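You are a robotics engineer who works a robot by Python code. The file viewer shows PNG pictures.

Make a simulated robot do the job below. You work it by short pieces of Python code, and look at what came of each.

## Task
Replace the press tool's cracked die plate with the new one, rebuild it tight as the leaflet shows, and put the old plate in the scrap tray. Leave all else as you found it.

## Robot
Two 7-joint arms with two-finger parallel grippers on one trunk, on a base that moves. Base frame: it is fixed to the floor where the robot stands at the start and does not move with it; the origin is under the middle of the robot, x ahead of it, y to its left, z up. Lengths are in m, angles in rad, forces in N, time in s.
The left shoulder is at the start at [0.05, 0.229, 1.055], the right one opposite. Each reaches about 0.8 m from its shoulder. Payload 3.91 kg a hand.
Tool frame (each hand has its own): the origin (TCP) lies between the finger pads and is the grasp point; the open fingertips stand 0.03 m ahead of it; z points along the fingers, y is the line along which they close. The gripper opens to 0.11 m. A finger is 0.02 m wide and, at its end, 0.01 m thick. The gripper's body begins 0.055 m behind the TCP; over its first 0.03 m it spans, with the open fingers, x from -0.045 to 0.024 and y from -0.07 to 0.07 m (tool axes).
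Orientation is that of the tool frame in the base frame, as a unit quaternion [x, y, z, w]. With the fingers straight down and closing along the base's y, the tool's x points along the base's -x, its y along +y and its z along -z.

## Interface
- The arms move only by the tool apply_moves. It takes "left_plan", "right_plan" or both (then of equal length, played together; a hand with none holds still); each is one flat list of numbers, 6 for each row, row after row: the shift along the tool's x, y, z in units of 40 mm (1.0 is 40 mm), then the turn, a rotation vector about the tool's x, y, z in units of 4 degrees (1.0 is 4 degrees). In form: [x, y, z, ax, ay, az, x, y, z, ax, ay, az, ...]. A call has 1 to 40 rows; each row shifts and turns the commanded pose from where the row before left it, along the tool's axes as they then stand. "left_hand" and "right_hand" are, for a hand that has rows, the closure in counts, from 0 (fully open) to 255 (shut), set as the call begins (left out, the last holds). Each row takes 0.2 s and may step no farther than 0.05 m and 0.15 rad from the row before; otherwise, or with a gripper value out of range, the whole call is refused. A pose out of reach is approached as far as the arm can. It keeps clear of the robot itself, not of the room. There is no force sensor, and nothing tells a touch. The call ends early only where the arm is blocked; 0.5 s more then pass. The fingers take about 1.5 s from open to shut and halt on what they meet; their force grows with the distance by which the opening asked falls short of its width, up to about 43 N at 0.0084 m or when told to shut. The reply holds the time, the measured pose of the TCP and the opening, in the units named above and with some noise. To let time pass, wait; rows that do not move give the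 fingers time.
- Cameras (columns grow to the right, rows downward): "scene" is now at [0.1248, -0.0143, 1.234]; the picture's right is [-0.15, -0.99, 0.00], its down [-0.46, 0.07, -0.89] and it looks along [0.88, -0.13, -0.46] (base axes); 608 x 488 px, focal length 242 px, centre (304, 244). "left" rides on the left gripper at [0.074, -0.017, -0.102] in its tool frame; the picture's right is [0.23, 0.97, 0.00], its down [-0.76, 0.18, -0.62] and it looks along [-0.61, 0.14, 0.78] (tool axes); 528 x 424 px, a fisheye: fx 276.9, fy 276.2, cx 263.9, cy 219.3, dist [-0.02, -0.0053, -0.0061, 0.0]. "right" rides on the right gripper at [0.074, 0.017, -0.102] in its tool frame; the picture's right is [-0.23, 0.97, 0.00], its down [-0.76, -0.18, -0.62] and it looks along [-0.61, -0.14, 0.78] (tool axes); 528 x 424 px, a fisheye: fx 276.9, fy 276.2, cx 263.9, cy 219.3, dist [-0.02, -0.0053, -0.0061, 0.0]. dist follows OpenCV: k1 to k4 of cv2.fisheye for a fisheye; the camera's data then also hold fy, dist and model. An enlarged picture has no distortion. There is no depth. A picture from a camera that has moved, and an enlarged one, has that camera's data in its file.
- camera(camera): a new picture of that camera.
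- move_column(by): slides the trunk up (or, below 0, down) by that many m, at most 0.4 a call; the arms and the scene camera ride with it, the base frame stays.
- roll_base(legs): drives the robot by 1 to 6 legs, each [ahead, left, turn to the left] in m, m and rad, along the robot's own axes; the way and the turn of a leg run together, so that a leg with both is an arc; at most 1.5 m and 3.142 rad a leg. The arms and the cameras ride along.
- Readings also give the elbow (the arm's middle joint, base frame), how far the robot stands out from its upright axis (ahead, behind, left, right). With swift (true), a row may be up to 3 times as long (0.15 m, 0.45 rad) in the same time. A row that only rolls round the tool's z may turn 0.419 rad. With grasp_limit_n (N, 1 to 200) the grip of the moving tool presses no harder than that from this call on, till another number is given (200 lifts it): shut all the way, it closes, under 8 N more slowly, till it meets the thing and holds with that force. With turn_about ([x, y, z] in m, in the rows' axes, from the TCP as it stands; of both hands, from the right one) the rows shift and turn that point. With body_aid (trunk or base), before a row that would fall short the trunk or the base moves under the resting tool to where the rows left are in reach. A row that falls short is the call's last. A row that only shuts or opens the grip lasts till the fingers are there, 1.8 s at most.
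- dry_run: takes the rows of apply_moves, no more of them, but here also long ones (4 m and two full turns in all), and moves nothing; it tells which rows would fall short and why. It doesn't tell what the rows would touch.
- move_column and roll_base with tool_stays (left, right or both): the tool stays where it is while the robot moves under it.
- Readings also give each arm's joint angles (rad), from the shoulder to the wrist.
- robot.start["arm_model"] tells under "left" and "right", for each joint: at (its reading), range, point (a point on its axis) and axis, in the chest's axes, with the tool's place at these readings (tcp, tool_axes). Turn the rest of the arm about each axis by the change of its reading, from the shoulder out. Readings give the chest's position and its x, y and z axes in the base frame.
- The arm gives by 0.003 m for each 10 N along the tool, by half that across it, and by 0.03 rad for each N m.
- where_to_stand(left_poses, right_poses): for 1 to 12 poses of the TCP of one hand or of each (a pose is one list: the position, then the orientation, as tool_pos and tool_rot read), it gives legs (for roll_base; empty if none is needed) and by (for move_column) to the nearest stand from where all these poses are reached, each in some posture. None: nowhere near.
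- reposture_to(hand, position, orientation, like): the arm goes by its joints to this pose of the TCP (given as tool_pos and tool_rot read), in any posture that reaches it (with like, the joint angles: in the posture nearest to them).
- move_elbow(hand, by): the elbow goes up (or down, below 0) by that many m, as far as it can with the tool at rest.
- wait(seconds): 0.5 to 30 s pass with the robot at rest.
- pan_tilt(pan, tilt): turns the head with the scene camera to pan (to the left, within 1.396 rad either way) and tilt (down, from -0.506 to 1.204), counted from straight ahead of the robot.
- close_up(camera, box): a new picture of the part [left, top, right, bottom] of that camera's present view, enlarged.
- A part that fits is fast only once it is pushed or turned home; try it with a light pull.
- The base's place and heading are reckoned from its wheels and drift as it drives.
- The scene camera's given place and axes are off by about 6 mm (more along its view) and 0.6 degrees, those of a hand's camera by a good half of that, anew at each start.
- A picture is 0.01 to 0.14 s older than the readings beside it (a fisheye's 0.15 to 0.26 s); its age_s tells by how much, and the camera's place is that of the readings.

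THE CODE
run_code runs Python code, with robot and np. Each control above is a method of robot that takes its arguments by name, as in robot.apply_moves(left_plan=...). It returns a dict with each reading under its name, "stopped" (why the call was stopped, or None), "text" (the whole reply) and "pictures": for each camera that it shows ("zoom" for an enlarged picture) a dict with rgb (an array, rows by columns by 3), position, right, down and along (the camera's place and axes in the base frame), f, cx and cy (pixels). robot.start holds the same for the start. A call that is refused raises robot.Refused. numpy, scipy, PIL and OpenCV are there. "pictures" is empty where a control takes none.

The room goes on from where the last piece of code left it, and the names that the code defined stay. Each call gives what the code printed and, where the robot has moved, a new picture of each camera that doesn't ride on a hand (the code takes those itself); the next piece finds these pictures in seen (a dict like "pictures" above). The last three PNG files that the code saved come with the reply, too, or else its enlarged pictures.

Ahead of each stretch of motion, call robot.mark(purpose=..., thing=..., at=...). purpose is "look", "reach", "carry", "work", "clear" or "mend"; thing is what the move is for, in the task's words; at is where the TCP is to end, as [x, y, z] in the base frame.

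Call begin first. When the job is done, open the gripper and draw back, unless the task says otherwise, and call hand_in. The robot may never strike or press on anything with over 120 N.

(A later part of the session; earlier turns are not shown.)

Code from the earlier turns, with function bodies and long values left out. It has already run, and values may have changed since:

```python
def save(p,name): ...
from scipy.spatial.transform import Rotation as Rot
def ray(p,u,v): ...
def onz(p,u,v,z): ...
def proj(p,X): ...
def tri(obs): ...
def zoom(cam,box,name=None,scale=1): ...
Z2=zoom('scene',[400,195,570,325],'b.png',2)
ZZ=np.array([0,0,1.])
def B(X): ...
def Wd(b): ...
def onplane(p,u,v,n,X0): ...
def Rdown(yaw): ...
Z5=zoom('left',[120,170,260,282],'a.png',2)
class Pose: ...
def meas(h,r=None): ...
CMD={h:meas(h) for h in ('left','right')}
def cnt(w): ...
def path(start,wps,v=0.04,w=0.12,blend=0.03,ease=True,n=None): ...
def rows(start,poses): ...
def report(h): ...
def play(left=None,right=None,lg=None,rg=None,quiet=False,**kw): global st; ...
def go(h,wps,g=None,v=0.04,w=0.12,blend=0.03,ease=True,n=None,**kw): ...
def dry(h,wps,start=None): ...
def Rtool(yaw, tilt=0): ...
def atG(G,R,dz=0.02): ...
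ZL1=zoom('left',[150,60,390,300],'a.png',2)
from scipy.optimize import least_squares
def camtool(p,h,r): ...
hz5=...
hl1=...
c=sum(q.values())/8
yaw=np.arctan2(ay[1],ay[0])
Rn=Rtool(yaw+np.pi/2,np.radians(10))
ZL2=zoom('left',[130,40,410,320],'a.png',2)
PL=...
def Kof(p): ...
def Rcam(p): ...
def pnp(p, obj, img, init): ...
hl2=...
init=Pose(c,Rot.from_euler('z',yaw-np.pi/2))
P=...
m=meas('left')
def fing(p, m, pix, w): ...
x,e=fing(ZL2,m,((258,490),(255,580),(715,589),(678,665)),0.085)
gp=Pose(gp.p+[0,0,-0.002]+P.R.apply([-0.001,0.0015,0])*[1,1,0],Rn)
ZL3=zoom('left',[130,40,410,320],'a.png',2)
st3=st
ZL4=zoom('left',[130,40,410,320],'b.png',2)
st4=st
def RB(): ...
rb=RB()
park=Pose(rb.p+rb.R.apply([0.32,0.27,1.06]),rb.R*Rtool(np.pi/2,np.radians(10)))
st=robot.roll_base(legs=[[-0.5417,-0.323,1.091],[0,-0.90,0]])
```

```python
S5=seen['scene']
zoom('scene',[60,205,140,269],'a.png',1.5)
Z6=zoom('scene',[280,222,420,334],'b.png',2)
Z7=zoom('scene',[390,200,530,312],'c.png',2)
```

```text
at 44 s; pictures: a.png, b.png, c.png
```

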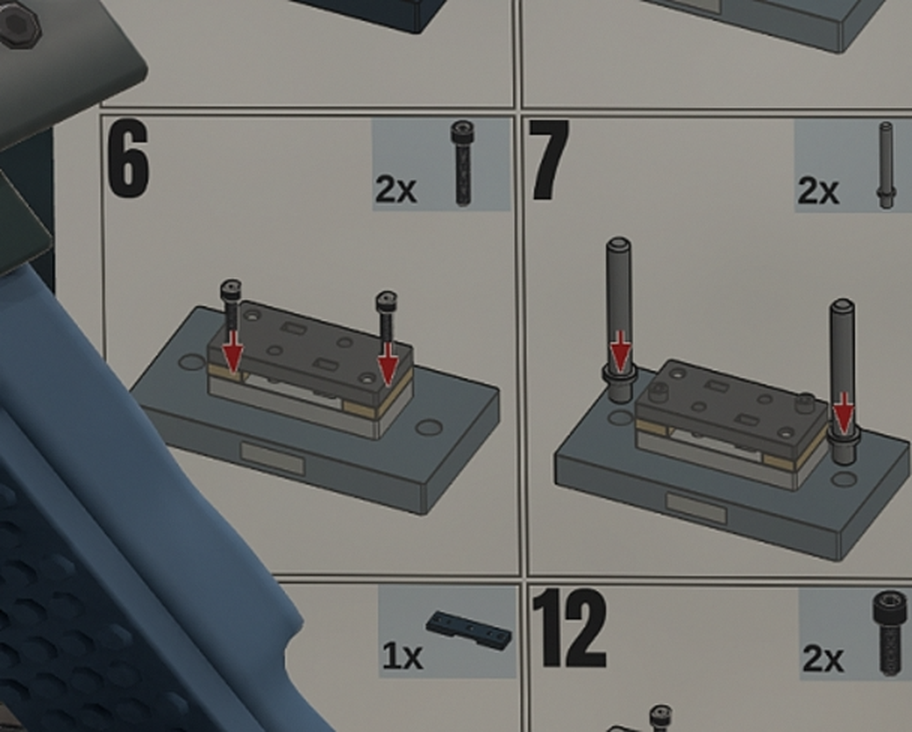

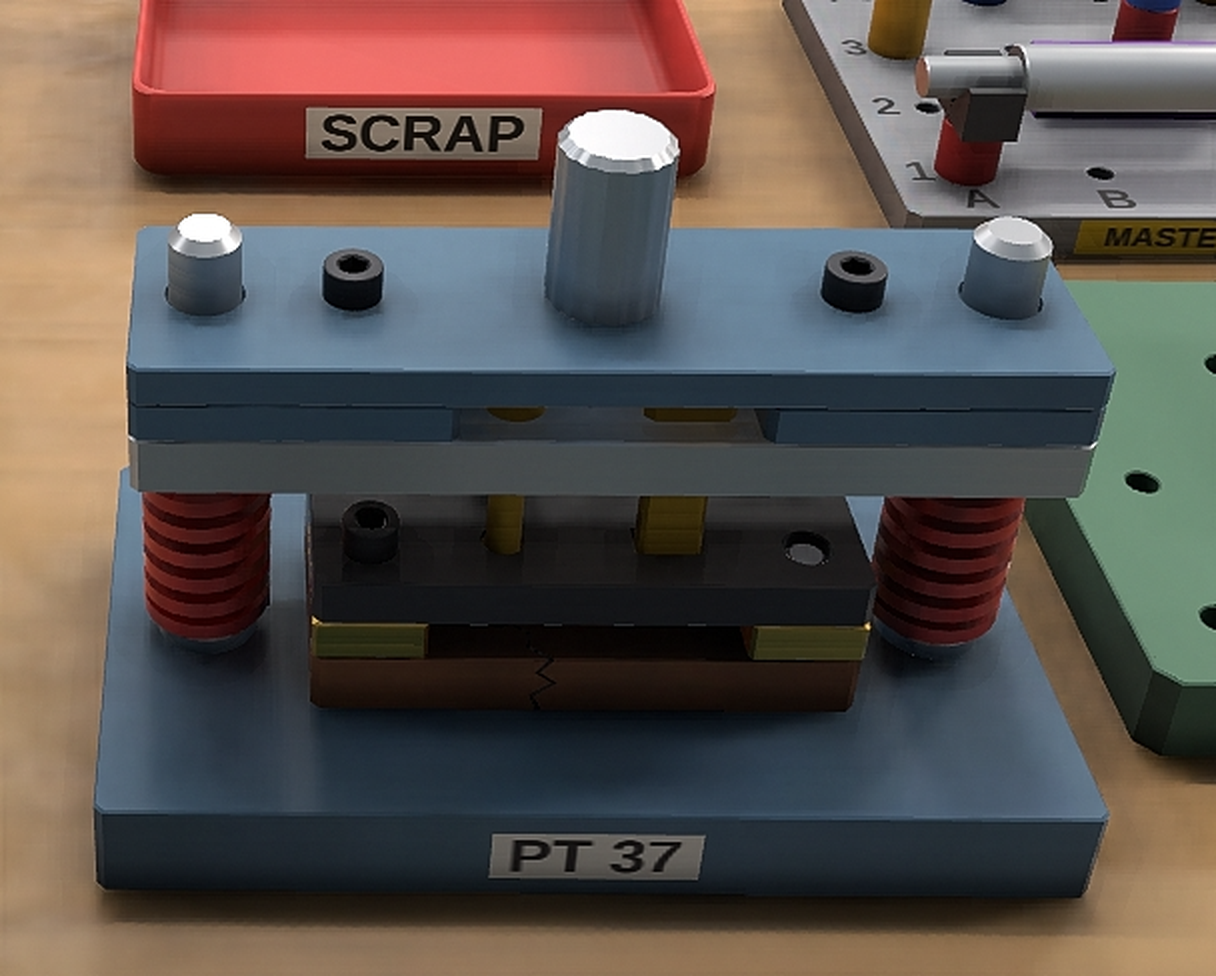

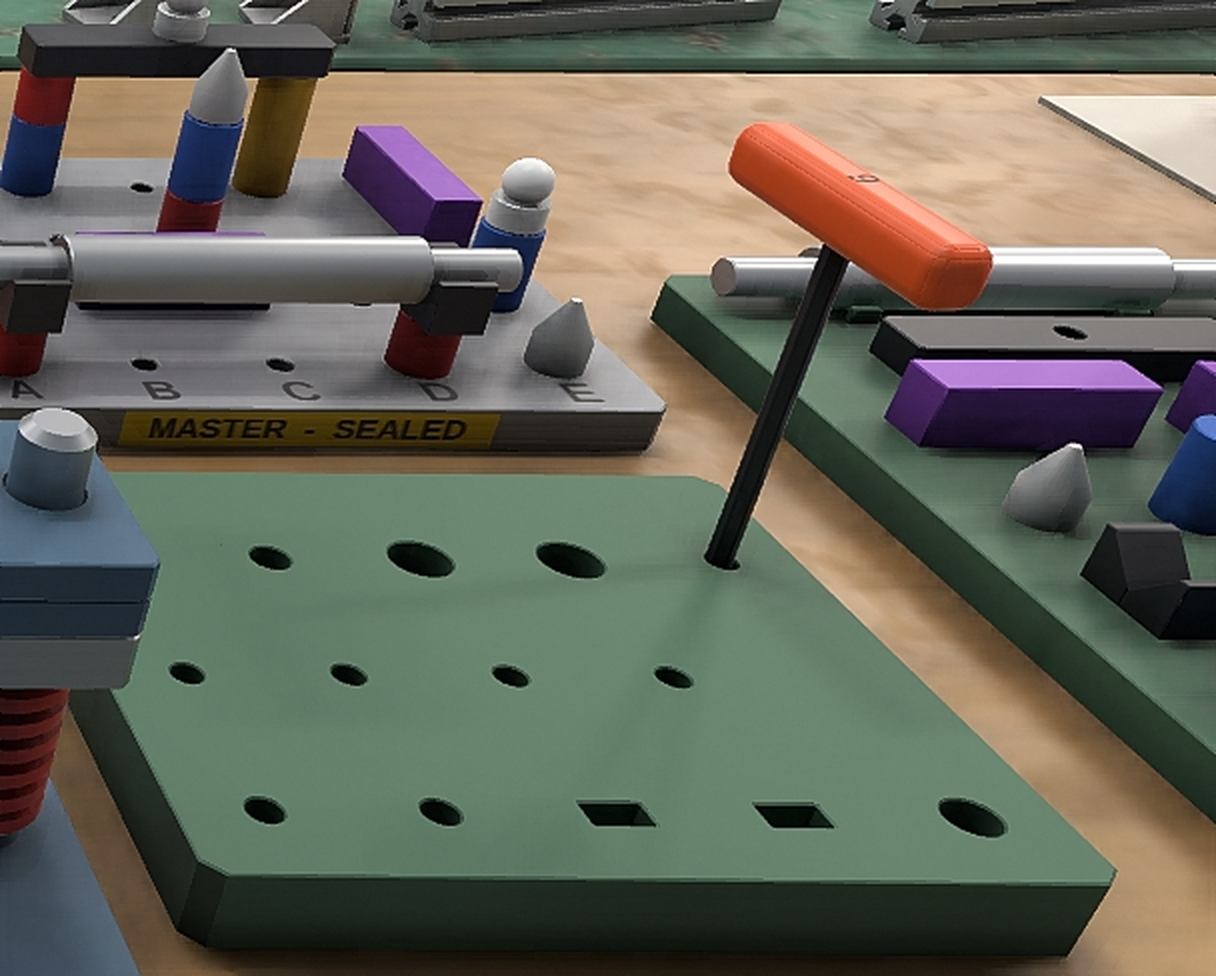

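```python
rb=RB()
def RBf(X): return rb.R.inv().apply(np.array(X)-rb.p)
zt=0.85
e1=onz(S5,12,336,zt);e2=onz(S5,607,342,zt);print('edge',RBf(e1),RBf(e2),np.degrees(np.arctan2(*(e2-e1)[[1,0]])))
fl=onz(Z6,104/2,888/2,zt);fr=onz(Z6,1083/2,897/2,zt);print('base',RBf(fl),RBf(fr),np.degrees(np.arctan2(*(fr-fl)[[1,0]])))
print('tray',RBf(onz(Z6,150/2,174/2,zt)),RBf(onz(Z6,700/2,177/2,zt)),RBf(onz(S5,355,212,zt+0.03)))
a=onz(Z7,207/2,946/2,zt);b=onz(Z7,1068/2,955/2,zt);print('rack',RBf(a),RBf(b))
n=rb.R.apply([1,0,0]);t=onplane(Z7,230/2,875/2,n,a);print('rack top',RBf(t))
k=onz(Z7,722/2,563/2,t[2]);print('key hole',RBf(k),'rack back',RBf(onz(Z7,695/2,477/2,t[2])))
print('key top',RBf(onplane(Z7,862/2,179/2,n,k)))
print('master',RBf(onz(Z6,895/2,262/2,zt)))
print('leaflet',RBf(onz(S5,260,301,zt)),RBf(onz(S5,270,253,zt)))
```

```text
edge [0.4108 0.5362 0.85  ] [ 0.3985 -0.5437  0.85  ] -36.33486222212976
base [0.4383 0.0228 0.85  ] [ 0.4359 -0.1943  0.85  ] -36.31560841657149
tray [0.7475 0.02   0.85  ] [ 0.7455 -0.1711  0.85  ] [ 0.9009 -0.1788  0.88  ]
rack [ 0.4779 -0.2282  0.85  ] [ 0.4751 -0.4316  0.85  ]
rack top [ 0.4779 -0.2281  0.8732]
key hole [ 0.6002 -0.4156  0.8732] rack back [ 0.6437 -0.4334  0.8732]
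key top [ 0.6002 -0.4072  0.9933]
master [ 0.6918 -0.224   0.85  ]
leaflet [0.5    0.0943 0.85  ] [0.6866 0.0952 0.85  ]
at 44 s; pictures: none, as the robot has not moved
```

```python
robot.mark(purpose='reach',thing='press tool',at=list(rb.p+rb.R.apply([0.497,-0.086,1.0])))
st=robot.move_column(by=0.08)
st=robot.roll_base(legs=[[0.15,0.02,-0.005]])
print(st['text'])
st=robot.pan_tilt(pan=-0.35,tilt=0.9)
print(st['text'])
```

```text
time: 46.8
left_tool_pos: [0.57, -0.5086, 1.1406]
left_tool_rot: [0.947, -0.309, 0.082, 0.028]
left_opening: 0.0579
left_joint angles: [2.0, 1.23, -1.356, 2.086, -1.002, 1.874, -0.557]
left_elbow: [0.2779, -0.4962, 1.1937]
right_tool_pos: [1.2713, -0.9313, 1.118]
right_tool_rot: [-0.456, 0.89, 0.0, 0.0]
right_opening: 0.11
right_joint angles: [2.115, 0.017, 1.662, 1.382, 1.018, 1.583, 1.763]
right_elbow: [0.9923, -0.8218, 1.2923]
trunk travel left (down, up): [-0.354, 0.149]
robot x, y, heading: [0.5964, -0.9294, 0.948]
stands out: [0.436, 0.295, 0.58, 0.615]
chest position: [0.6006, -0.9276, 1.1345]
chest axes: [[0.5864, 0.81, -0.001], [-0.81, 0.5864, -0.0004], [0.0003, 0.001, 1.0]]
head pan, tilt: [0.0, 0.548]
time: 48.0
left_tool_pos: [0.5701, -0.5086, 1.1408]
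left_tool_rot: [0.947, -0.309, 0.082, 0.028]
left_opening: 0.0579
left_joint angles: [2.0, 1.23, -1.356, 2.086, -1.002, 1.874, -0.557]
left_elbow: [0.2797, -0.498, 1.1894]
right_tool_pos: [1.2714, -0.9311, 1.1184]
right_tool_rot: [-0.456, 0.89, 0.0, 0.001]
right_opening: 0.11
right_joint angles: [2.117, 0.017, 1.662, 1.382, 1.018, 1.583, 1.763]
right_elbow: [0.9923, -0.8218, 1.2923]
trunk travel left (down, up): [-0.354, 0.149]
robot x, y, heading: [0.5967, -0.9289, 0.948]
stands out: [0.435, 0.295, 0.58, 0.615]
chest position: [0.6007, -0.9275, 1.1346]
chest axes: [[0.5864, 0.81, -0.0004], [-0.81, 0.5864, -0.0004], [0.0, 0.0006, 1.0]]
head pan, tilt: [-0.349, 0.901]
at 48 s; pictures: scene
```

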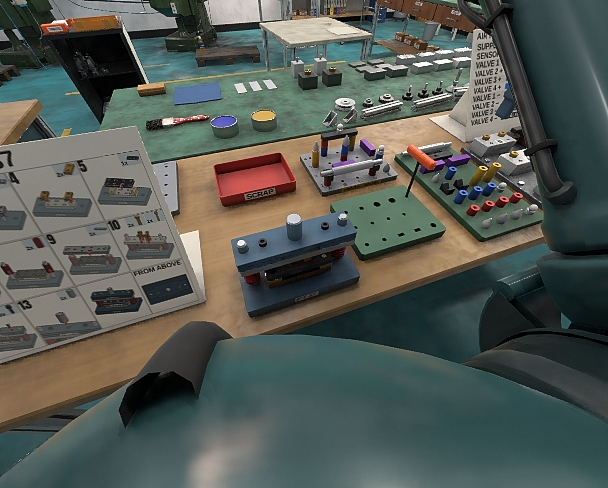

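```python
S6=seen['scene']
Z8=zoom('scene',[222,200,372,320],'a.png',2)
Z9=zoom('scene',[320,135,480,263],'b.png',2)
```

```text
at 48 s; pictures: a.png, b.png
```

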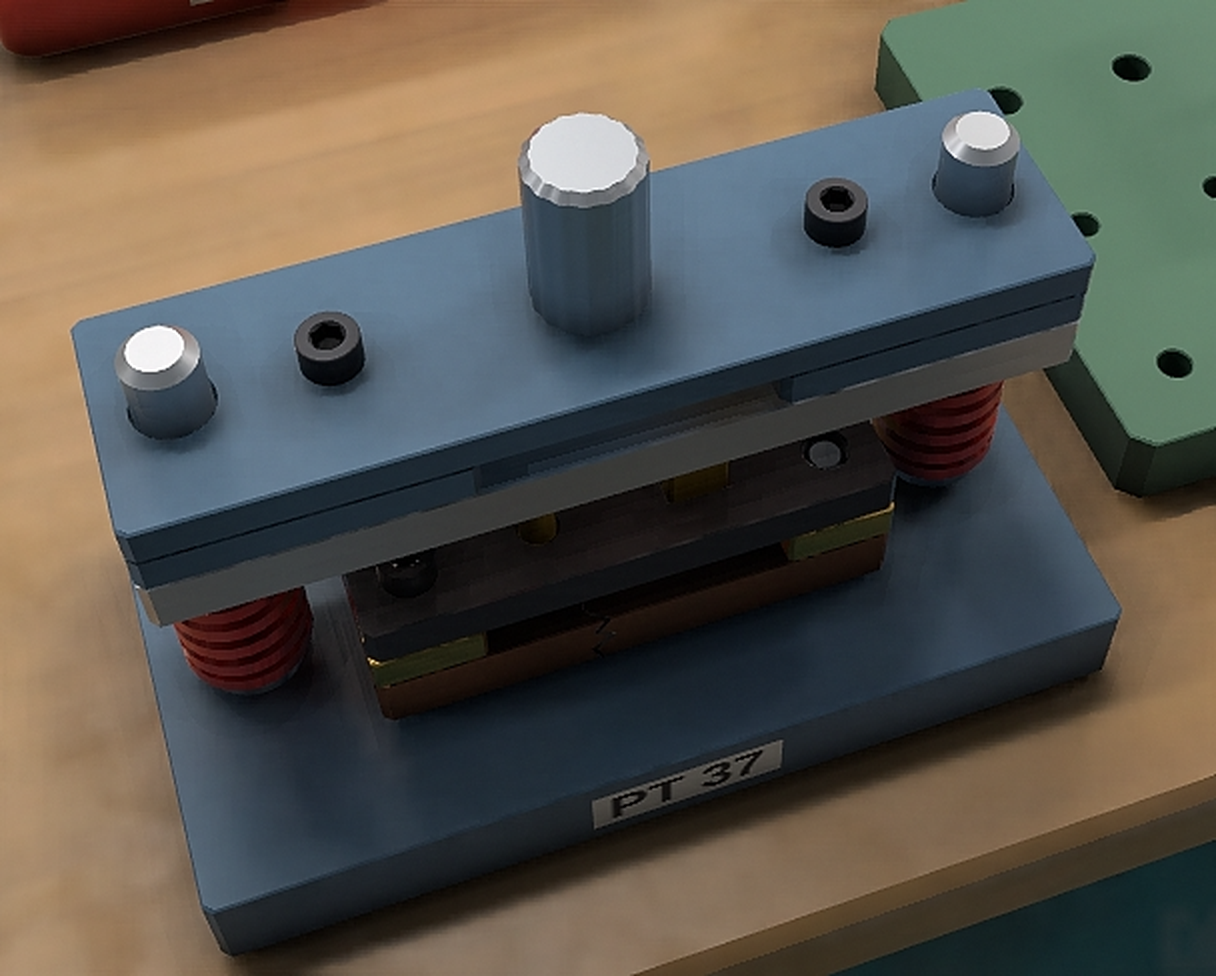

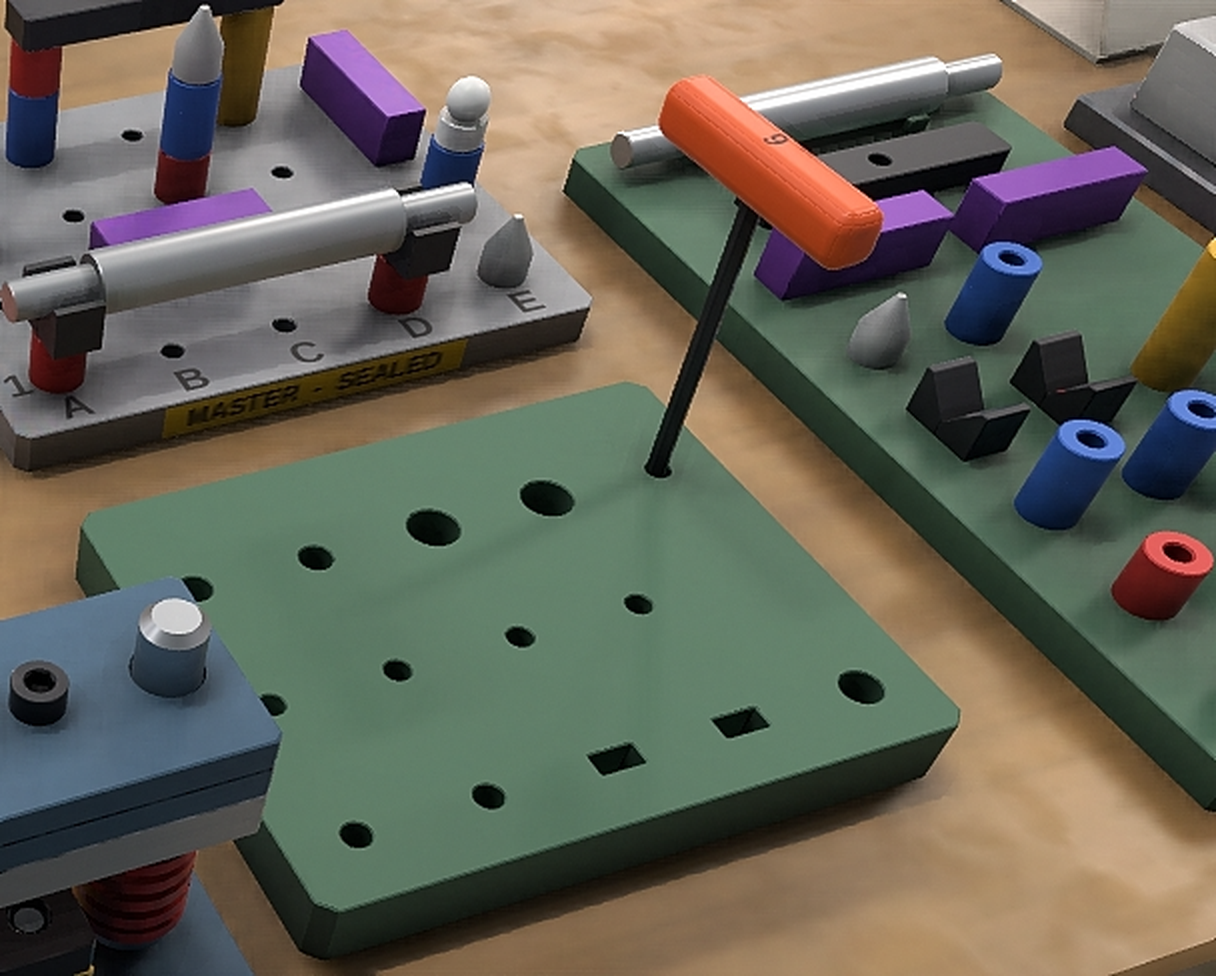

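```python
names=['Lb','Wb','hb','Lt','Wt','zt','zh','xp','zp','zs','xs','zsc','zst','zsb','zls']
x0=np.array([107,60,24,104,29,120,86,88,137,160,55,128,60,48,68.])
def model(x):
    d=dict(zip(names,x));g=lambda *a:np.array(a)/1000
    Ld=60.
    return dict(bFLt=g(-d['Lb'],-d['Wb'],d['hb']),bFLb=g(-d['Lb'],-d['Wb'],0),bFRt=g(d['Lb'],-d['Wb'],d['hb']),bFRb=g(d['Lb'],-d['Wb'],0),
     tFL=g(-d['Lt'],-d['Wt'],d['zt']),tFR=g(d['Lt'],-d['Wt'],d['zt']),tBL=g(-d['Lt'],d['Wt'],d['zt']),tBR=g(d['Lt'],d['Wt'],d['zt']),
     hFL=g(-d['Lt'],-d['Wt'],d['zh']),hFR=g(d['Lt'],-d['Wt'],d['zh']),pL=g(-d['xp'],0,d['zp']),pR=g(d['xp'],0,d['zp']),sh=g(0,0,d['zs']),
     sL=g(-d['xs'],0,d['zsc']),sR=g(d['xs'],0,d['zsc']),dFL=g(-Ld,-29,d['hb']),dFR=g(Ld,-29,d['hb']),stFL=g(-Ld,-29,d['zst']),stFR=g(Ld,-29,d['zst']),
     sbFL=g(-Ld,-29,d['zsb']),sbFR=g(Ld,-29,d['zsb']),ls=g(-48,-16,d['zls']),dw=g(48,-16,d['zst']))
o8=dict(bFLt=(216,912),bFLb=(232,955),bFRt=(1117,619),bFRb=(1101,670),tFL=(130,540),tFR=(1091,264),tBL=(80,321),tBR=(982,87),hFL=(162,625),hFR=(1070,360),pL=(161.5,348),pR=(982,132),sh=(585,153),sL=(329,336),sR=(836,201),dFL=(392,718),dFR=(878,568),stFL=(367,632),stFR=(891,477),sbFL=(375,662),sbFR=(889,503),dw=(825,452))
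o6=dict(bFLt=(104,812),bFLb=(107,888),bFRt=(1105,821),bFRb=(1083,897),tFL=(134,369),tFR=(1112,374),tBL=(142,227),hFL=(140,491),hFR=(1083,497),pL=(205,227),pR=(1014,232),sh=(619,135),sL=(353,264),sR=(856,268),dFL=(318,706),dFR=(850,710),stFL=(316,585),stFR=(870,589),sbFL=(317,622),sbFR=(865,626),ls=(371,515),dw=(807,547))
o2=dict(bFLt=(251,798),bFLb=(234,860),bFRt=(1050,806),bFRb=(1007,868),tFL=(326,452),tFR=(1101,458),tBL=(246,347),hFL=(300,548),hFR=(1048,554),pL=(354,345),pR=(990,348),sh=(708,272),sL=(460,372),sR=(856,376),dFL=(376,721),dFR=(797,725),stFL=(410,620),stFR=(853,624),sbFL=(402,653),sbFR=(838,657),ls=(442,571),dw=(781,598))
views=[(Z8,o8),(Z6,o6),(Z2,o2)]
inits=[]
for p,o in views:
    a=onz(p,*np.array(o['bFLb'])/2,0.85);b=onz(p,*np.array(o['bFRb'])/2,0.85);yw=np.arctan2(*(b-a)[[1,0]]);R=Rot.from_euler('z',yw)
    inits.append(Pose((a+b)/2+R.apply([0,0.06,0]),R))
def f(x):
    M=model(x[:15]);out=[]
    for i,(p,o) in enumerate(views):
        y=x[15+6*i:21+6*i];R=Rot.from_rotvec(y[3:]/1000)*inits[i].R;t=inits[i].p+y[:3]/1000
        out+=[proj(p,t+R.apply(M[k]))*2-o[k] for k in o]
        out.append(y[3:5]/10)
    return np.concatenate(out)
s=least_squares(f,np.r_[x0,np.zeros(18)],loss='soft_l1')
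print(dict(zip(names,np.round(s.x[:15],1))),np.sqrt(np.mean(s.fun**2)))
for i in range(3):
    y=s.x[15+6*i:21+6*i];print(inits[i].p+y[:3]/1000,np.degrees((Rot.from_rotvec(y[3:]/1000)*inits[i].R).as_euler('zyx')))
```

```text
{'Lb': np.float64(106.5), 'Wb': np.float64(60.4), 'hb': np.float64(24.0), 'Lt': np.float64(99.1), 'Wt': np.float64(27.5), 'zt': np.float64(116.9), 'zh': np.float64(85.3), 'xp': np.float64(84.5), 'zp': np.float64(134.0), 'zs': np.float64(157.0), 'xs': np.float64(53.2), 'zsc': np.float64(124.8), 'zst': np.float64(60.8), 'zsb': np.float64(49.8), 'zls': np.float64(69.1)} 2.0320384039020083
[ 0.889  -0.7031  0.8556] [-36.3446  -0.1351   0.057 ]
[ 0.8905 -0.7057  0.8553] [-36.7784  -0.5292  -0.1188]
[ 0.8941 -0.6782  0.8557] [-35.9829  -0.7305  -0.2554]
at 48 s; pictures: none, as the robot has not moved
```

```python
C0=np.array([0.889,-0.7031,0]); YW=np.radians(-36.35)
U=np.array([np.cos(YW),np.sin(YW),0]); N=np.array([-np.sin(YW),np.cos(YW),0])
def RW(deg,tilt=0): return Rtool(YW+np.radians(deg),np.radians(tilt))   # deg: where the tool's -x points, from the tool's long axis (0 = right, 90 = away)
CMD={h:meas(h) for h in ('left','right')}
AM=robot.start['arm_model']
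def chest(r=None):
    r=r or st; M=np.array(r['chest axes']).T; return Pose(r['chest position'],Rot.from_matrix(M))
def fk(h,q,ch=None):
    a=AM[h];R=Rot.identity();t=np.zeros(3);pts=[]
    for i in range(7):
        ax=np.array(a['axis'][i]);ax=ax/np.linalg.norm(ax);pt=np.array(a['point'][i])
        pts.append(t+R.apply(pt))
        Ri=Rot.from_rotvec(ax*(q[i]-a['at'][i]));ti=pt-Ri.apply(pt)
        t=t+R.apply(ti);R=R*Ri
    ch=ch or chest()
    P=Pose(ch.p+ch.R.apply(t+R.apply(a['tcp'])),ch.R*R*Rot.from_matrix(np.array(a['tool_axes']).T))
    return P,[ch.p+ch.R.apply(x) for x in pts]
def ik(h,P,q0,wq=1e-3):
    lo,hi=np.array(AM[h]['range']).T
    def f(q):
        Q,_=fk(h,q);return np.r_[(Q.p-P.p)*5,(P.R.inv()*Q.R).as_rotvec(),wq*(q-q0)]
    s=least_squares(f,np.clip(q0,lo+1e-3,hi-1e-3),bounds=(lo,hi));return s.x,np.linalg.norm(s.fun[:6])
for h in ('left','right'):
    P,_=fk(h,st[h+'_joint angles']);print(B(P.p),B(meas(h).p))
print('robot',B(RB().p),'shoulders',B(fk('left',st['left_joint angles'])[1][1]),B(fk('right',st['right_joint angles'])[1][1]))
rng=np.random.default_rng(0)
for deg in (0,180):
    T=Pose(Wd([0,0,1.0]),RW(deg))
    print('deg',deg)
    sols=[]
    lo,hi=np.array(AM['right']['range']).T
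    for i in range(25):
        q,e=ik('right',T,rng.uniform(lo,hi))
        if e<2e-3: sols.append(np.r_[q,B(fk('right',q)[1][3])])
    for x in sorted(sols,key=lambda x:x[2]): print(np.round(x,2))
    print(dry('right',[Pose(Wd([0,0,1.07]),RW(90-(90-deg)*0.5)),Pose(Wd([0,0,1.07]),RW(deg))]))
```

```text
[-0.3721 -0.0316  1.1401] [-0.3721 -0.0324  1.1408]
[0.4429 0.0429 1.1182] [0.4431 0.043  1.1184]
robot [-0.1016 -0.3551  0.    ] shoulders [-0.3286 -0.3034  1.1345] [ 0.1294 -0.2998  1.1347]
deg 0
[ 2.65  0.16 -2.57  2.13 -0.58  0.75 -0.65  0.17 -0.14  1.4 ]
[ 2.42  0.42 -2.3   2.13  2.17 -1.    2.82  0.24 -0.1   1.34]
[ 1.83  0.64 -1.65  2.13 -1.36  1.53 -0.09  0.3  -0.05  1.2 ]
[ 1.6   0.63 -1.4   2.13 -1.46  1.72 -0.06  0.29 -0.04  1.14]
[ 1.41  0.59 -1.2   2.13 -1.54  1.88 -0.05  0.28 -0.03  1.1 ]
[-1.    2.57  1.15  2.13  1.94 -1.26  2.97  0.28 -0.07  1.27]
[-1.    2.57  1.15  2.13  1.94 -1.26  2.97  0.28 -0.07  1.27]
[-1.    2.57  1.15  2.13 -1.2   1.26 -0.17  0.28 -0.07  1.27]
[-1.    2.56  1.16  2.13 -1.2   1.27 -0.17  0.28 -0.07  1.27]
right hand would fall short: row 1, 2 (row 1: the arm would meet the robot's body; short by 0.246 m and 0.436 rad; another posture of the arm reaches the last pose; with body_aid the robot looks for a place from which the rows are in reach)
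deg 180
[ 2.62  0.2  -2.53  2.13 -0.65  0.78  2.55  0.18 -0.13  1.39]
[ 2.3   0.5  -2.16  2.13  2.05 -1.12 -0.24  0.26 -0.08  1.31]
[ 2.05  0.61 -1.89  2.13 -1.25  1.34  3.    0.29 -0.06  1.25]
[ 2.05  0.61 -1.89  2.13 -1.25  1.34  3.    0.29 -0.06  1.25]
[ 1.64  0.64 -1.45  2.13  1.71 -1.68 -0.06  0.3  -0.04  1.16]
[-1.    2.57  1.15  2.13 -1.2   1.27  2.97  0.28 -0.07  1.27]
[-1.    2.57  1.15  2.13 -1.2   1.27  2.97  0.28 -0.07  1.27]
[-1.    2.57  1.15  2.13 -1.2   1.27  2.97  0.28 -0.07  1.27]
[-1.    2.57  1.15  2.13 -1.2   1.27  2.97  0.28 -0.07  1.27]
right hand would fall short: row 1, 2 (row 1: the arm would meet the robot's body; short by 0.247 m and 0.436 rad; another posture of the arm reaches the last pose; with body_aid the robot looks for a place from which the rows are in reach)
at 48 s; pictures: scene
```

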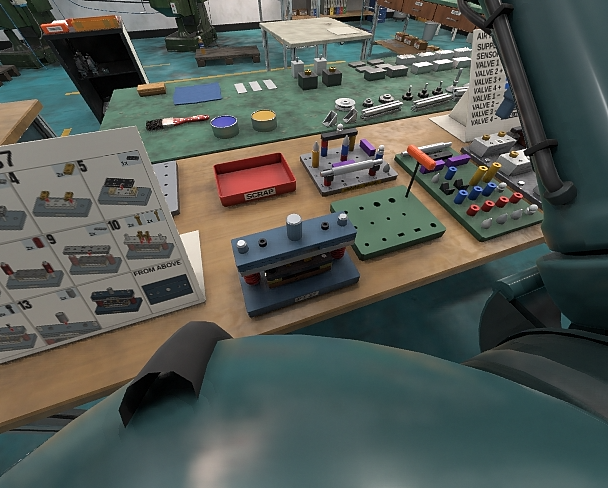

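```python
T=Pose(Wd([0.0,0,1.09]),RW(0))
q0=np.array(st['right_joint angles'])
qT,e=ik('right',T,np.array([2.0,0.6,-1.7,2.0,-1.3,1.6,-0.1]));print(qT,e)
for t in np.linspace(0,1,11):
    P,pts=fk('right',q0+(qT-q0)*t);print(round(t,1),B(P.p),'tip',B(P.p+P.R.apply([0,0,0.03])),'elbow',B(pts[3]),'wrist',B(pts[5]))
```

```text
[ 2.0396  0.6248 -1.5913  2.0234 -1.118   1.6314 -0.1542] 2.0393791007118142e-07
0.0 [0.4429 0.0429 1.1182] tip [0.4429 0.0429 1.0882] elbow [ 0.1524 -0.0341  1.2938] wrist [0.4429 0.0427 1.3082]
0.1 [ 0.4962 -0.0892  1.1925] tip [ 0.5017 -0.0968  1.164 ] elbow [ 0.1708 -0.0378  1.2962] wrist [ 0.4615 -0.0408  1.3729]
0.2 [ 0.4823 -0.2153  1.2779] tip [ 0.4885 -0.2307  1.2529] elbow [ 0.1869 -0.0419  1.2979] wrist [ 0.4432 -0.1175  1.436 ]
0.3 [ 0.4079 -0.311   1.3566] tip [ 0.4104 -0.3322  1.3355] elbow [ 0.2012 -0.0458  1.2984] wrist [ 0.3923 -0.1768  1.4902]
0.4 [ 0.2924 -0.3591  1.4126] tip [ 0.2885 -0.3825  1.3942] elbow [ 0.2139 -0.0492  1.2975] wrist [ 0.3177 -0.211   1.5288]
0.5 [ 0.163  -0.3542  1.4342] tip [ 0.1523 -0.3759  1.4165] elbow [ 0.2259 -0.0518  1.2948] wrist [ 0.231  -0.2166  1.5463]
0.6 [ 0.0471 -0.303   1.4171] tip [ 0.0316 -0.32    1.3979] elbow [ 0.2376 -0.0537  1.2902] wrist [ 0.1451 -0.1951  1.539 ]
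0.7 [-0.0337 -0.2218  1.3638] tip [-0.0504 -0.2328  1.3414] elbow [ 0.2498 -0.0553  1.2836] wrist [ 0.0718 -0.1523  1.5057]
0.8 [-0.0677 -0.1317  1.2832] tip [-0.0815 -0.1371  1.2571] elbow [ 0.2629 -0.057   1.275 ] wrist [ 0.0204 -0.0978  1.4481]
0.9 [-0.0537 -0.0528  1.1875] tip [-0.0616 -0.0543  1.1586] elbow [ 0.2772 -0.0596  1.2647] wrist [-0.0039 -0.0432  1.3706]
1.0 [-0.    0.    1.09] tip [-0.    0.    1.06] elbow [ 0.2927 -0.0636  1.2531] wrist [0.   0.   1.28]
at 48 s; pictures: none, as the robot has not moved
```

```python
robot.mark(purpose='reach',thing="press tool's upper unit",at=list(Wd([0,0,0.968])))
try:
    st=robot.reposture_to(hand='right',position=list(T.p),orientation=list(T.R.as_quat()),like=[float(x) for x in qT])
    print(st['text']); CMD['right']=T; report('right')
except robot.Refused as e:
    print('refused',e)
```

```text
refused it found no way there; nothing moved
at 48 s; pictures: scene
```

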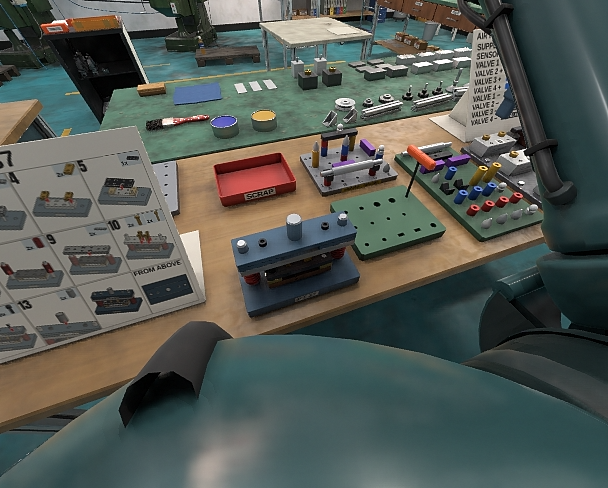

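```python
def jpath(h,qa,qb,n=15):
    out=[fk(h,qa+(qb-qa)*t) for t in np.linspace(0,1,n)]
    P=np.array([o[0].p for o in out]);a,b=P[0],P[-1];d=b-a
    t=np.clip((P-a)@d/max(d@d,1e-9),0,1);dev=np.linalg.norm(P-a-t[:,None]*d,axis=1).max()
    return dev,min(a[2],b[2])-P[:,2].min(),min(o[1][3][2] for o in out),np.linalg.norm(np.diff(P,axis=0),axis=1).sum()
res=[]
for x,y,z in [(0.3,0.2,1.10),(0.2,0.25,1.10),(0.1,0.25,1.10),(0.0,0.24,1.10),(0.35,0.22,1.10),(0.2,0.27,1.10),(0.1,0.27,1.10),(0.0,0.26,1.10),(0.15,0.22,1.2)]:
    for seed in ([2.0,0.3,-1.7,0.8,-1.3,1.6,0.0],[1.6,0.3,-0.9,0.8,-0.8,1.9,0.0]):
        Tm=Pose(Wd([x,y,z]),RW(40));q,e=ik('right',Tm,np.array(seed))
        print((x,y,z),np.round(q,2),round(e,3),np.round(jpath('right',q0,q),3))
```

```text
(0.3, 0.2, 1.1) [ 1.97  0.82 -1.75  1.03 -1.4   1.8  -2.06] 0.0 [0.571 0.    1.218 1.58 ]
(0.3, 0.2, 1.1) [ 1.77  0.82 -1.37  1.03 -1.63  1.94 -2.05] 0.0 [0.524 0.    1.183 1.46 ]
(0.2, 0.25, 1.1) [ 1.91  0.53 -1.72  0.82 -1.37  1.78 -1.97] 0.0 [0.575 0.    1.223 1.583]
(0.2, 0.25, 1.1) [ 1.8   0.53 -1.45  0.82 -1.59  1.88 -1.96] 0.0 [0.543 0.    1.2   1.503]
(0.1, 0.25, 1.1) [ 1.89  0.37 -1.69  0.85 -1.34  1.77 -1.78] 0.0 [0.572 0.    1.226 1.567]
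(0.1, 0.25, 1.1) [ 1.79  0.37 -1.44  0.85 -1.56  1.87 -1.77] 0.0 [0.543 0.    1.202 1.492]
(0.0, 0.24, 1.1) [ 1.89  0.18 -1.66  0.81 -1.32  1.76 -1.62] 0.0 [0.566 0.    1.229 1.558]
(0.0, 0.24, 1.1) [ 1.8   0.18 -1.44  0.81 -1.52  1.85 -1.61] 0.0 [0.541 0.    1.207 1.495]
(0.35, 0.22, 1.1) [ 1.94  0.74 -1.79  0.71 -1.42  1.8  -2.3 ] 0.0 [0.571 0.    1.219 1.615]
(0.35, 0.22, 1.1) [ 1.83  0.74 -1.49  0.71 -1.64  1.89 -2.3 ] 0.0 [0.54  0.    1.198 1.532]
(0.2, 0.27, 1.1) [ 1.89  0.42 -1.74  0.6  -1.38  1.79 -2.08] 0.0 [0.576 0.    1.222 1.596]
(0.2, 0.27, 1.1) [ 1.82  0.42 -1.51  0.6  -1.58  1.85 -2.08] 0.0 [0.554 0.    1.207 1.539]
(0.1, 0.27, 1.1) [ 1.88  0.27 -1.71  0.64 -1.35  1.78 -1.89] 0.0 [0.574 0.    1.224 1.581]
(0.1, 0.27, 1.1) [ 1.81  0.27 -1.49  0.64 -1.55  1.84 -1.88] 0.0 [0.552 0.    1.209 1.526]
(0.0, 0.26, 1.1) [ 1.87  0.08 -1.68  0.59 -1.33  1.77 -1.74] 0.0 [0.568 0.    1.225 1.573]
(0.0, 0.26, 1.1) [ 1.82  0.08 -1.49  0.59 -1.52  1.83 -1.73] 0.0 [0.55  0.    1.212 1.527]
(0.15, 0.22, 1.2) [ 2.06  0.42 -1.66  0.78 -1.33  1.97 -1.88] 0.0 [0.545 0.    1.27  1.473]
(0.15, 0.22, 1.2) [ 2.02  0.43 -1.54  0.78 -1.43  2.01 -1.87] 0.0 [0.533 0.    1.261 1.439]
at 48 s; pictures: none, as the robot has not moved
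```

```python
T=Pose(Wd([0.0,0,1.09]),RW(180))
qT,e=ik('right',T,np.array([2.0,0.6,-1.7,2.0,1.9,-1.6,0.0]));print(qT,e,jpath('right',q0,qT))
try:
    st=robot.reposture_to(hand='right',position=list(T.p),orientation=list(T.R.as_quat()),like=[float(x) for x in qT])
    print(st['text']); CMD['right']=T; report('right')
except robot.Refused as e:
    print('refused',e)
```

```text
[ 2.037   0.6248 -1.588   2.0237  2.0226 -1.6334 -0.1528] 2.5072081503022807e-07 (np.float64(0.6904248082387535), np.float64(0.0), np.float64(1.2525385539993297), np.float64(1.947116382585659))
refused it found no way there; nothing moved
at 48 s; pictures: scene
```

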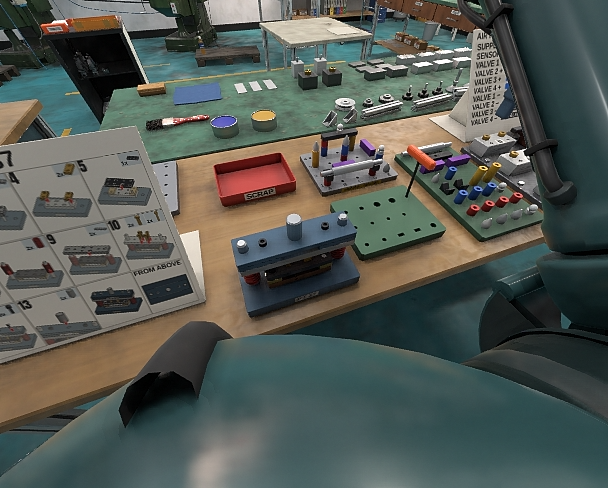

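```python
from scipy.optimize import minimize
ch0=chest()
def fkfast(h,Q):
    a=AM[h];n=len(Q);R=np.tile(np.eye(3),(n,1,1));t=np.zeros((n,3));pts=[]
    for i in range(7):
        ax=np.array(a['axis'][i]);ax=ax/np.linalg.norm(ax);pt=np.array(a['point'][i])
        pts.append(t+R@pt)
        Ri=Rot.from_rotvec(np.outer(Q[:,i]-a['at'][i],ax)).as_matrix();ti=pt-Ri@pt
        t=t+np.einsum('nij,nj->ni',R,ti);R=R@Ri
    c=chest();M=np.array([U,N,ZZ])
    W=lambda X:(c.p+c.R.apply(X)-C0)@M.T
    return W(t+R@np.array(a['tcp'])),[W(x) for x in pts]
head=B(S6['position'])-[0,0.08,0]
def seg(qa,qb):
    P,pts=fkfast('right',qa+np.outer(np.linspace(0,1,13),qb-qa))
    a,b=P[0],P[-1];d=b-a
    t=np.clip((P-a)@d/max(d@d,1e-9),0,1);dev=np.linalg.norm(P-a-t[:,None]*d,axis=1).max()
    return dev,min(a[2],b[2])-P[:,2].min(),min(pts[3][:,2].min(),P[:,2].min()+0.03,pts[5][:,2].min()),np.linalg.norm(np.diff(P,axis=0),axis=1).sum(),min(np.linalg.norm(P-head,axis=1).min(),np.linalg.norm(pts[5]-head,axis=1).min())
lo,hi=np.array(AM['right']['range']).T
def cost(qm):
    c=0
    for s_ in (seg(q0,qm),seg(qm,qT)):
        c+=s_[3]+30*max(0,s_[0]-0.15)+30*max(0,s_[1]-0.02)+30*max(0,1.12-s_[2])+30*max(0,0.27-s_[4])
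    return c+30*np.maximum(0,np.maximum(lo+0.1-qm,qm-hi+0.1)).sum()+0.02*np.abs(qm-(q0+qT)/2).sum()
best=[]
for sd in ([1.8,0.6,0,0.3,1.5,0,0.8],[1.6,0.6,0.3,0.4,1.5,0.5,0.8],[1.7,0.4,-0.5,0.3,1.8,-0.6,0.8]):
    s=minimize(cost,np.array(sd,float),method='Nelder-Mead',options=dict(maxfev=1500,xatol=1e-3,fatol=1e-3));best.append(s)
    print(np.round(s.x,2),round(s.fun,3),np.round(seg(q0,s.x),3),np.round(seg(s.x,qT),3),B(fk('right',s.x)[0].p))
```

```text
[ 2.53 -0.2  -0.    0.16  1.73  0.    0.91] 5.67 [0.27  0.    1.148 1.073 0.507] [0.15  0.    1.12  0.931 0.336] [-0.0295  0.085   1.8188]
[ 2.64 -0.3  -0.    0.13  1.9   0.52  1.65] 5.555 [0.232 0.    1.148 1.012 0.474] [0.182 0.    1.12  1.035 0.336] [-0.0196  0.0367  1.8263]
[ 2.61  0.58 -0.91  0.14  2.59 -0.34  0.82] 5.755 [0.15  0.    1.148 0.904 0.605] [0.273 0.    1.12  1.055 0.336] [0.4583 0.0277 1.7736]
at 48 s; pictures: none, as the robot has not moved
```

```python
def ikpos(p,qfix,seed):
    # position-only IK with soft preferences
    def f(q): return np.r_[(fkfast('right',q[None])[0][0]-p)*10,0.3*(q-seed)*qfix]
    return least_squares(f,np.clip(seed,lo+.01,hi-.01),bounds=(lo,hi)).x
def resid(x,K,qE):
    Q=[q0]+list(x.reshape(K,7))+[qE];out=[]
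    for a,b in zip(Q,Q[1:]):
        s_=seg(a,b)
        out+=[s_[3],20*max(0,s_[0]-0.15),20*max(0,s_[1]-0.02),20*max(0,1.09-s_[2]),20*max(0,0.27-s_[4])]+list(0.08*(b-a))
    return np.array(out)
qA,_=ik('right',Pose(T.p,RW(0)),np.array([2.0,0.6,-1.7,2.0,-1.3,1.6,-0.1]))
RES={}
for nm,qE in (('B',qT),('A',qA)):
  for K in (2,3):
    x=[]
    for k in range(1,K+1):
        t=k/(K+1);sd=q0+(qE-q0)*t;sd[3]=1.0;sd[5]=sd[5] if nm=='B' else 0.
        x.append(ikpos(np.array([0.44*(1-t),0.25,1.25]),np.array([.1,.1,3,.1,1,1,1]),sd))
    s=least_squares(resid,np.clip(np.concatenate(x),np.tile(lo+.11,K),np.tile(hi-.11,K)),args=(K,qE),bounds=(np.tile(lo+.1,K),np.tile(hi-.1,K)),max_nfev=60)
    Q=[q0]+list(s.x.reshape(K,7))+[qE];RES[nm,K]=Q
    print(nm,K,round(s.cost,3))
    for a,b in zip(Q,Q[1:]): print('  ',np.round(b,2),np.round(seg(a,b),3),B(fk('right',b)[0].p),B(fk('right',b)[1][3]))
```

```text
B 2 0.306
   [ 1.42 -0.3   0.37  1.58  1.06  0.97  1.13] [0.108 0.    1.107 0.427 0.479] [0.3219 0.0735 1.4296] [ 0.0437 -0.0026  1.1066]
   [ 1.27  1.04 -0.16  1.74  2.11 -1.09  0.49] [0.15  0.    1.088 0.399 0.479] [0.1771 0.0664 1.4004] [ 0.3935 -0.1389  1.1055]
   [ 2.04  0.62 -1.59  2.02  2.02 -1.63 -0.15] [0.085 0.    1.106 0.419 0.336] [-0.   -0.    1.09] [ 0.2927 -0.0634  1.2525]
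B 3 0.206
   [ 1.43 -0.2   0.83  1.22  1.    0.89  1.29] [0.076 0.    1.104 0.283 0.613] [0.4427 0.1969 1.2666] [0.0798 0.0053 1.1039]
   [ 1.33  0.55  0.37  0.96  1.59 -1.13  0.81] [0.088 0.    1.089 0.275 0.613] [0.3727 0.2603 1.3695] [ 0.2958 -0.0414  1.0898]
   [ 1.24  0.97 -0.37  1.69  1.76 -1.6   0.33] [0.054 0.    1.09  0.303 0.53 ] [0.1809 0.135  1.221 ] [ 0.3802 -0.1212  1.094 ]
   [ 2.04  0.62 -1.59  2.02  2.02 -1.63 -0.15] [0.058 0.    1.094 0.297 0.336] [-0.   -0.    1.09] [ 0.2927 -0.0634  1.2525]
A 2 0.145
   [ 1.4  -0.3   0.7   1.71  0.35  1.9   1.13] [0.065 0.    1.099 0.291 0.424] [ 0.2803 -0.0942  1.2431] [ 0.0482 -0.0022  1.0987]
   [ 1.3   0.87 -0.44  1.9  -0.22  1.9   0.49] [0.099 0.    1.089 0.286 0.274] [ 0.1177 -0.1163  1.2507] [ 0.3591 -0.0941  1.0974]
   [ 2.04  0.62 -1.59  2.02 -1.12  1.63 -0.15] [0.045 0.    1.097 0.255 0.274] [-0.    0.    1.09] [ 0.2927 -0.0636  1.2531]
A 3 0.107
   [ 1.53 -0.3   0.89  1.33  0.47  1.82  1.28] [0.043 0.    1.134 0.2   0.53 ] [0.3338 0.0107 1.2452] [0.0517 0.0009 1.1338]
   [1.36 0.19 0.13 1.24 0.08 1.91 0.81] [0.045 0.    1.09  0.201 0.439] [ 0.2236 -0.0185  1.3728] [0.1868 0.0021 1.0898]
   [ 1.31  0.94 -0.65  1.64 -0.31  1.8   0.33] [0.05  0.    1.09  0.209 0.358] [ 0.116  -0.0164  1.2406] [ 0.3714 -0.1081  1.1004]
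   [ 2.04  0.62 -1.59  2.02 -1.12  1.63 -0.15] [0.035 0.    1.1   0.21  0.336] [-0.    0.    1.09] [ 0.2927 -0.0636  1.2531]
at 48 s; pictures: none, as the robot has not moved
```

```python
def resid(x,K,qE):
    Q=[q0]+list(x.reshape(K,7))+[qE];out=[]
    for a,b in zip(Q,Q[1:]):
        s_=seg(a,b)
        out+=[s_[3],20*max(0,s_[0]-0.12),20*max(0,s_[1]-0.02),20*max(0,0.30-s_[4])]+list(0.08*(b-a))
        P,pts=fkfast('right',a+np.outer(np.linspace(0,1,13),b-a))
        out.append(20*max(0,1.135-pts[3][:,2].min()))
    return np.array(out)
K=2
s=least_squares(resid,np.clip(np.concatenate(RES['A',2][1:-1]),np.tile(lo+.16,K),np.tile(hi-.16,K)),args=(K,qA),bounds=(np.tile(lo+.15,K),np.tile(hi-.15,K)),max_nfev=80)
Q=[q0]+list(s.x.reshape(K,7))+[qA]
for a,b in zip(Q,Q[1:]):
    P,pts=fk('right',b);print('  ',np.round(b,2),np.round(seg(a,b),3),B(P.p),'elbow',B(pts[3]),'wrist',B(pts[5]))
```

```text
[ 1.52 -0.25  0.7   1.57  0.3   1.86  1.13] [0.068 0.    1.135 0.31  0.439] [ 0.2945 -0.0874  1.2937] elbow [0.0623 0.0035 1.1348] wrist [0.2436 0.0826 1.3614]
   [ 1.48  0.98 -0.55  1.72 -0.19  1.86  0.49] [0.113 0.    1.134 0.311 0.3  ] [ 0.1368 -0.0909  1.3026] elbow [ 0.3788 -0.1146  1.1351] wrist [0.2689 0.0219 1.3795]
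   [ 2.04  0.62 -1.59  2.02 -1.12  1.63 -0.15] [0.041 0.    1.12  0.286 0.3  ] [-0.    0.    1.09] elbow [ 0.2927 -0.0636  1.2531] wrist [0.   0.   1.28]
at 48 s; pictures: none, as the robot has not moved
```

```python
def repost(h,q=None,P=None):
    global st
    P=P or fk(h,q)[0]
    try:
        st=robot.reposture_to(hand=h,position=[float(x) for x in P.p],orientation=[float(x) for x in P.R.as_quat()],like=[float(x) for x in q])
        CMD[h]=P; report(h); 
        if st['stopped']: print('STOPPED',st['stopped'])
        return True
    except robot.Refused as e:
        print('refused',e); return False
TA=Pose(T.p,RW(0))
robot.mark(purpose='reach',thing="press tool's upper unit",at=list(Wd([0,0,0.968])))
ok=repost('right',Q[2])
if not ok:
    ok=repost('right',Q[1])
    if ok and not st['stopped']:
        ok=repost('right',qA,TA)
        if not ok:
            ok=repost('right',Q[2]) and repost('right',qA,TA)
else:
    repost('right',qA,TA)
print(st['text'])
```

```text
right at [ 0.1377 -0.0904  1.3025] err mm [ 0.9  0.5 -0.1] rot err deg [ 0.1  -0.18  0.14] open 0.11 q [-0.108, 2.248, 0.412, 1.721, 0.309, 1.915, -0.452] t 55.0
right at [-0.0003 -0.0003  1.0903] err mm [-0.3 -0.3  0.3] rot err deg [ 0.14  0.07 -0.24] open 0.11 q [1.997, 0.625, -1.546, 2.021, -1.134, 1.662, -0.145] t 59.3
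time: 59.3
left_tool_pos: [0.57, -0.5086, 1.1408]
left_tool_rot: [0.947, -0.309, 0.082, 0.028]
left_opening: 0.058
left_joint angles: [1.993, 1.23, -1.351, 2.089, -1.004, 1.874, -0.555]
left_elbow: [0.2744, -0.494, 1.1894]
right_tool_pos: [0.8886, -0.7032, 1.0903]
right_tool_rot: [0.31, 0.951, -0.001, -0.001]
right_opening: 0.11
right_joint angles: [1.997, 0.625, -1.546, 2.021, -1.134, 1.662, -0.145]
right_elbow: [1.088, -0.9252, 1.2452]
trunk travel left (down, up): [-0.354, 0.149]
robot x, y, heading: [0.5967, -0.9289, 0.948]
stands out: [0.422, 0.295, 0.58, 0.451]
chest position: [0.6012, -0.9282, 1.1353]
chest axes: [[0.5864, 0.81, -0.0003], [-0.81, 0.5864, -0.0005], [-0.0002, 0.0006, 1.0]]
head pan, tilt: [-0.349, 0.901]
at 59 s; pictures: scene
```

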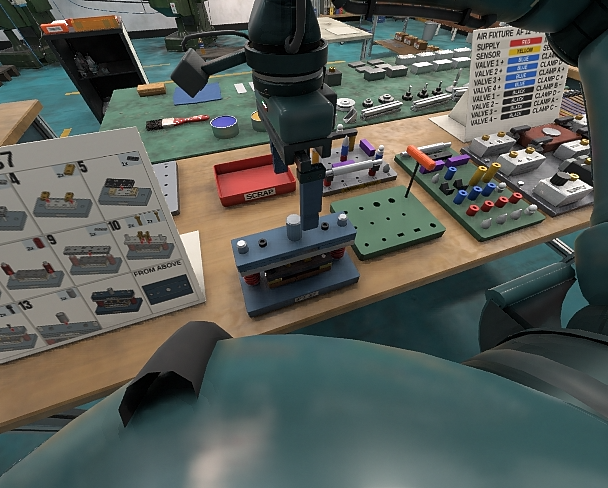

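```python
PICS={}
def snap(h,box,key,name=None,scale=2):
    p=zoom(h,box,name,scale); p['st']={k:v for k,v in st.items() if k not in('pictures','text')}; p['cmd']=dict(CMD); p['cam']=h; PICS[key]=p; return p
r=robot.camera(camera='right'); save(r['pictures']['right'],'b.png')
R1=snap('right',[130,10,400,280],'R1','a.png')
print(camtool(R1,'right',st))
```

```text
(array([ 0.0731,  0.0173, -0.1015]), array([[-0.2285, -0.761 , -0.6073],
       [ 0.9736, -0.1776, -0.1438],
       [ 0.0016, -0.6241,  0.7813]]))
at 59 s; pictures: b.png, a.png
```

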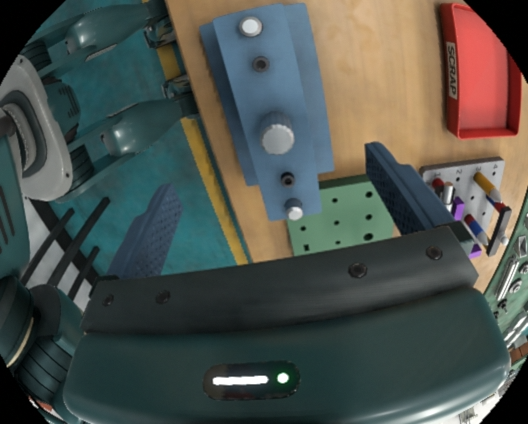

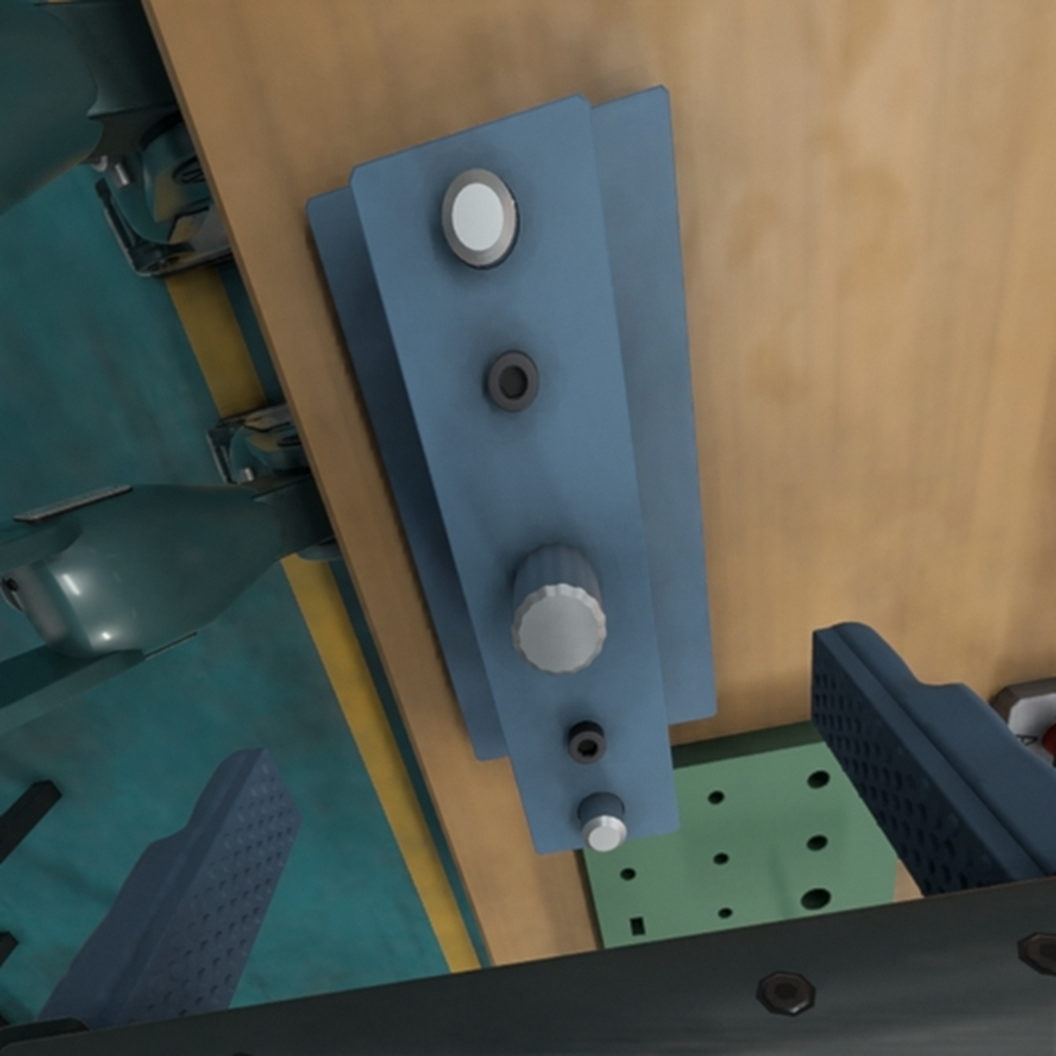

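```python
M=model(np.array([106.5,60.4,24,99.1,27.5,116.9,85.3,84.5,134,157,53.2,124.8,60.8,49.8,69.1]))
M['bBLt']=M['bFLt']*[1,-1,1];M['bBRt']=M['bFRt']*[1,-1,1]
oR1=dict(pL=(477.5,217),sL=(513,381),sh=(559,629),sR=(587,746),pR=(604,833),tFL=(352,178),tBL=(589,104),bFLt=(307,207),bBLt=(668,93),bFRt=(476,757),bBRt=(716,712),tFR=(535,851),tBR=(678,829))
W0=Pose(C0+[0,0,0.85],Rot.from_euler('z',YW))
def showP(P): return f"{np.round((B(P.p))*1000,2)} zyx {np.round(np.degrees((W0.R.inv()*P.R).as_euler('zyx')),2)}"
P,e=pnp(R1,[M[k] for k in oR1],[np.array(v)/2 for v in oR1.values()],W0);print(showP(P),e)
print({k:np.round(2*proj(R1,P.p+P.R.apply(M[k]))-v,1) for k,v in oR1.items()})
m=meas('right')
x,e=fing(R1,m,((265,749),(301,820),(813,632),(812,720)),0.11); print(x,e)
print('tip in press frame',P.R.inv().apply(m.p+m.R.apply(x[:3]+[0,0,0.03])-P.p), 'by reading',P.R.inv().apply(m.p+m.R.apply([0,0,0.03])-P.p))
```

```text
[  4.87   8.89 850.06] zyx [-0.08 -1.18  0.13] 0.9951565889470897
{'pL': array([1.9, 2. ]), 'sL': array([ 0.5, -0. ]), 'sh': array([-0.9,  1. ]), 'sR': array([-0.9, -1.5]), 'pR': array([-1.2,  0.9]), 'tFL': array([-1.1, -0.3]), 'tBL': array([-0.2, -2.5]), 'bFLt': array([-3.3,  3.5]), 'bBLt': array([4.6, 0.8]), 'bFRt': array([-2.7,  2.1]), 'bBRt': array([ 2.2, -0.6]), 'tFR': array([ 0.1, -1.3]), 'tBR': array([-0.1, -4.1])}
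[-0.001   0.0023  0.0003  0.0093] [-0.2538  0.0563  0.2921  0.0439  0.0078  0.0615 -0.0259 -0.161 ]
tip in press frame [ 0.0002 -0.0065  0.21  ] by reading [-0.0008 -0.0088  0.2103]
at 59 s; pictures: none, as the robot has not moved
```

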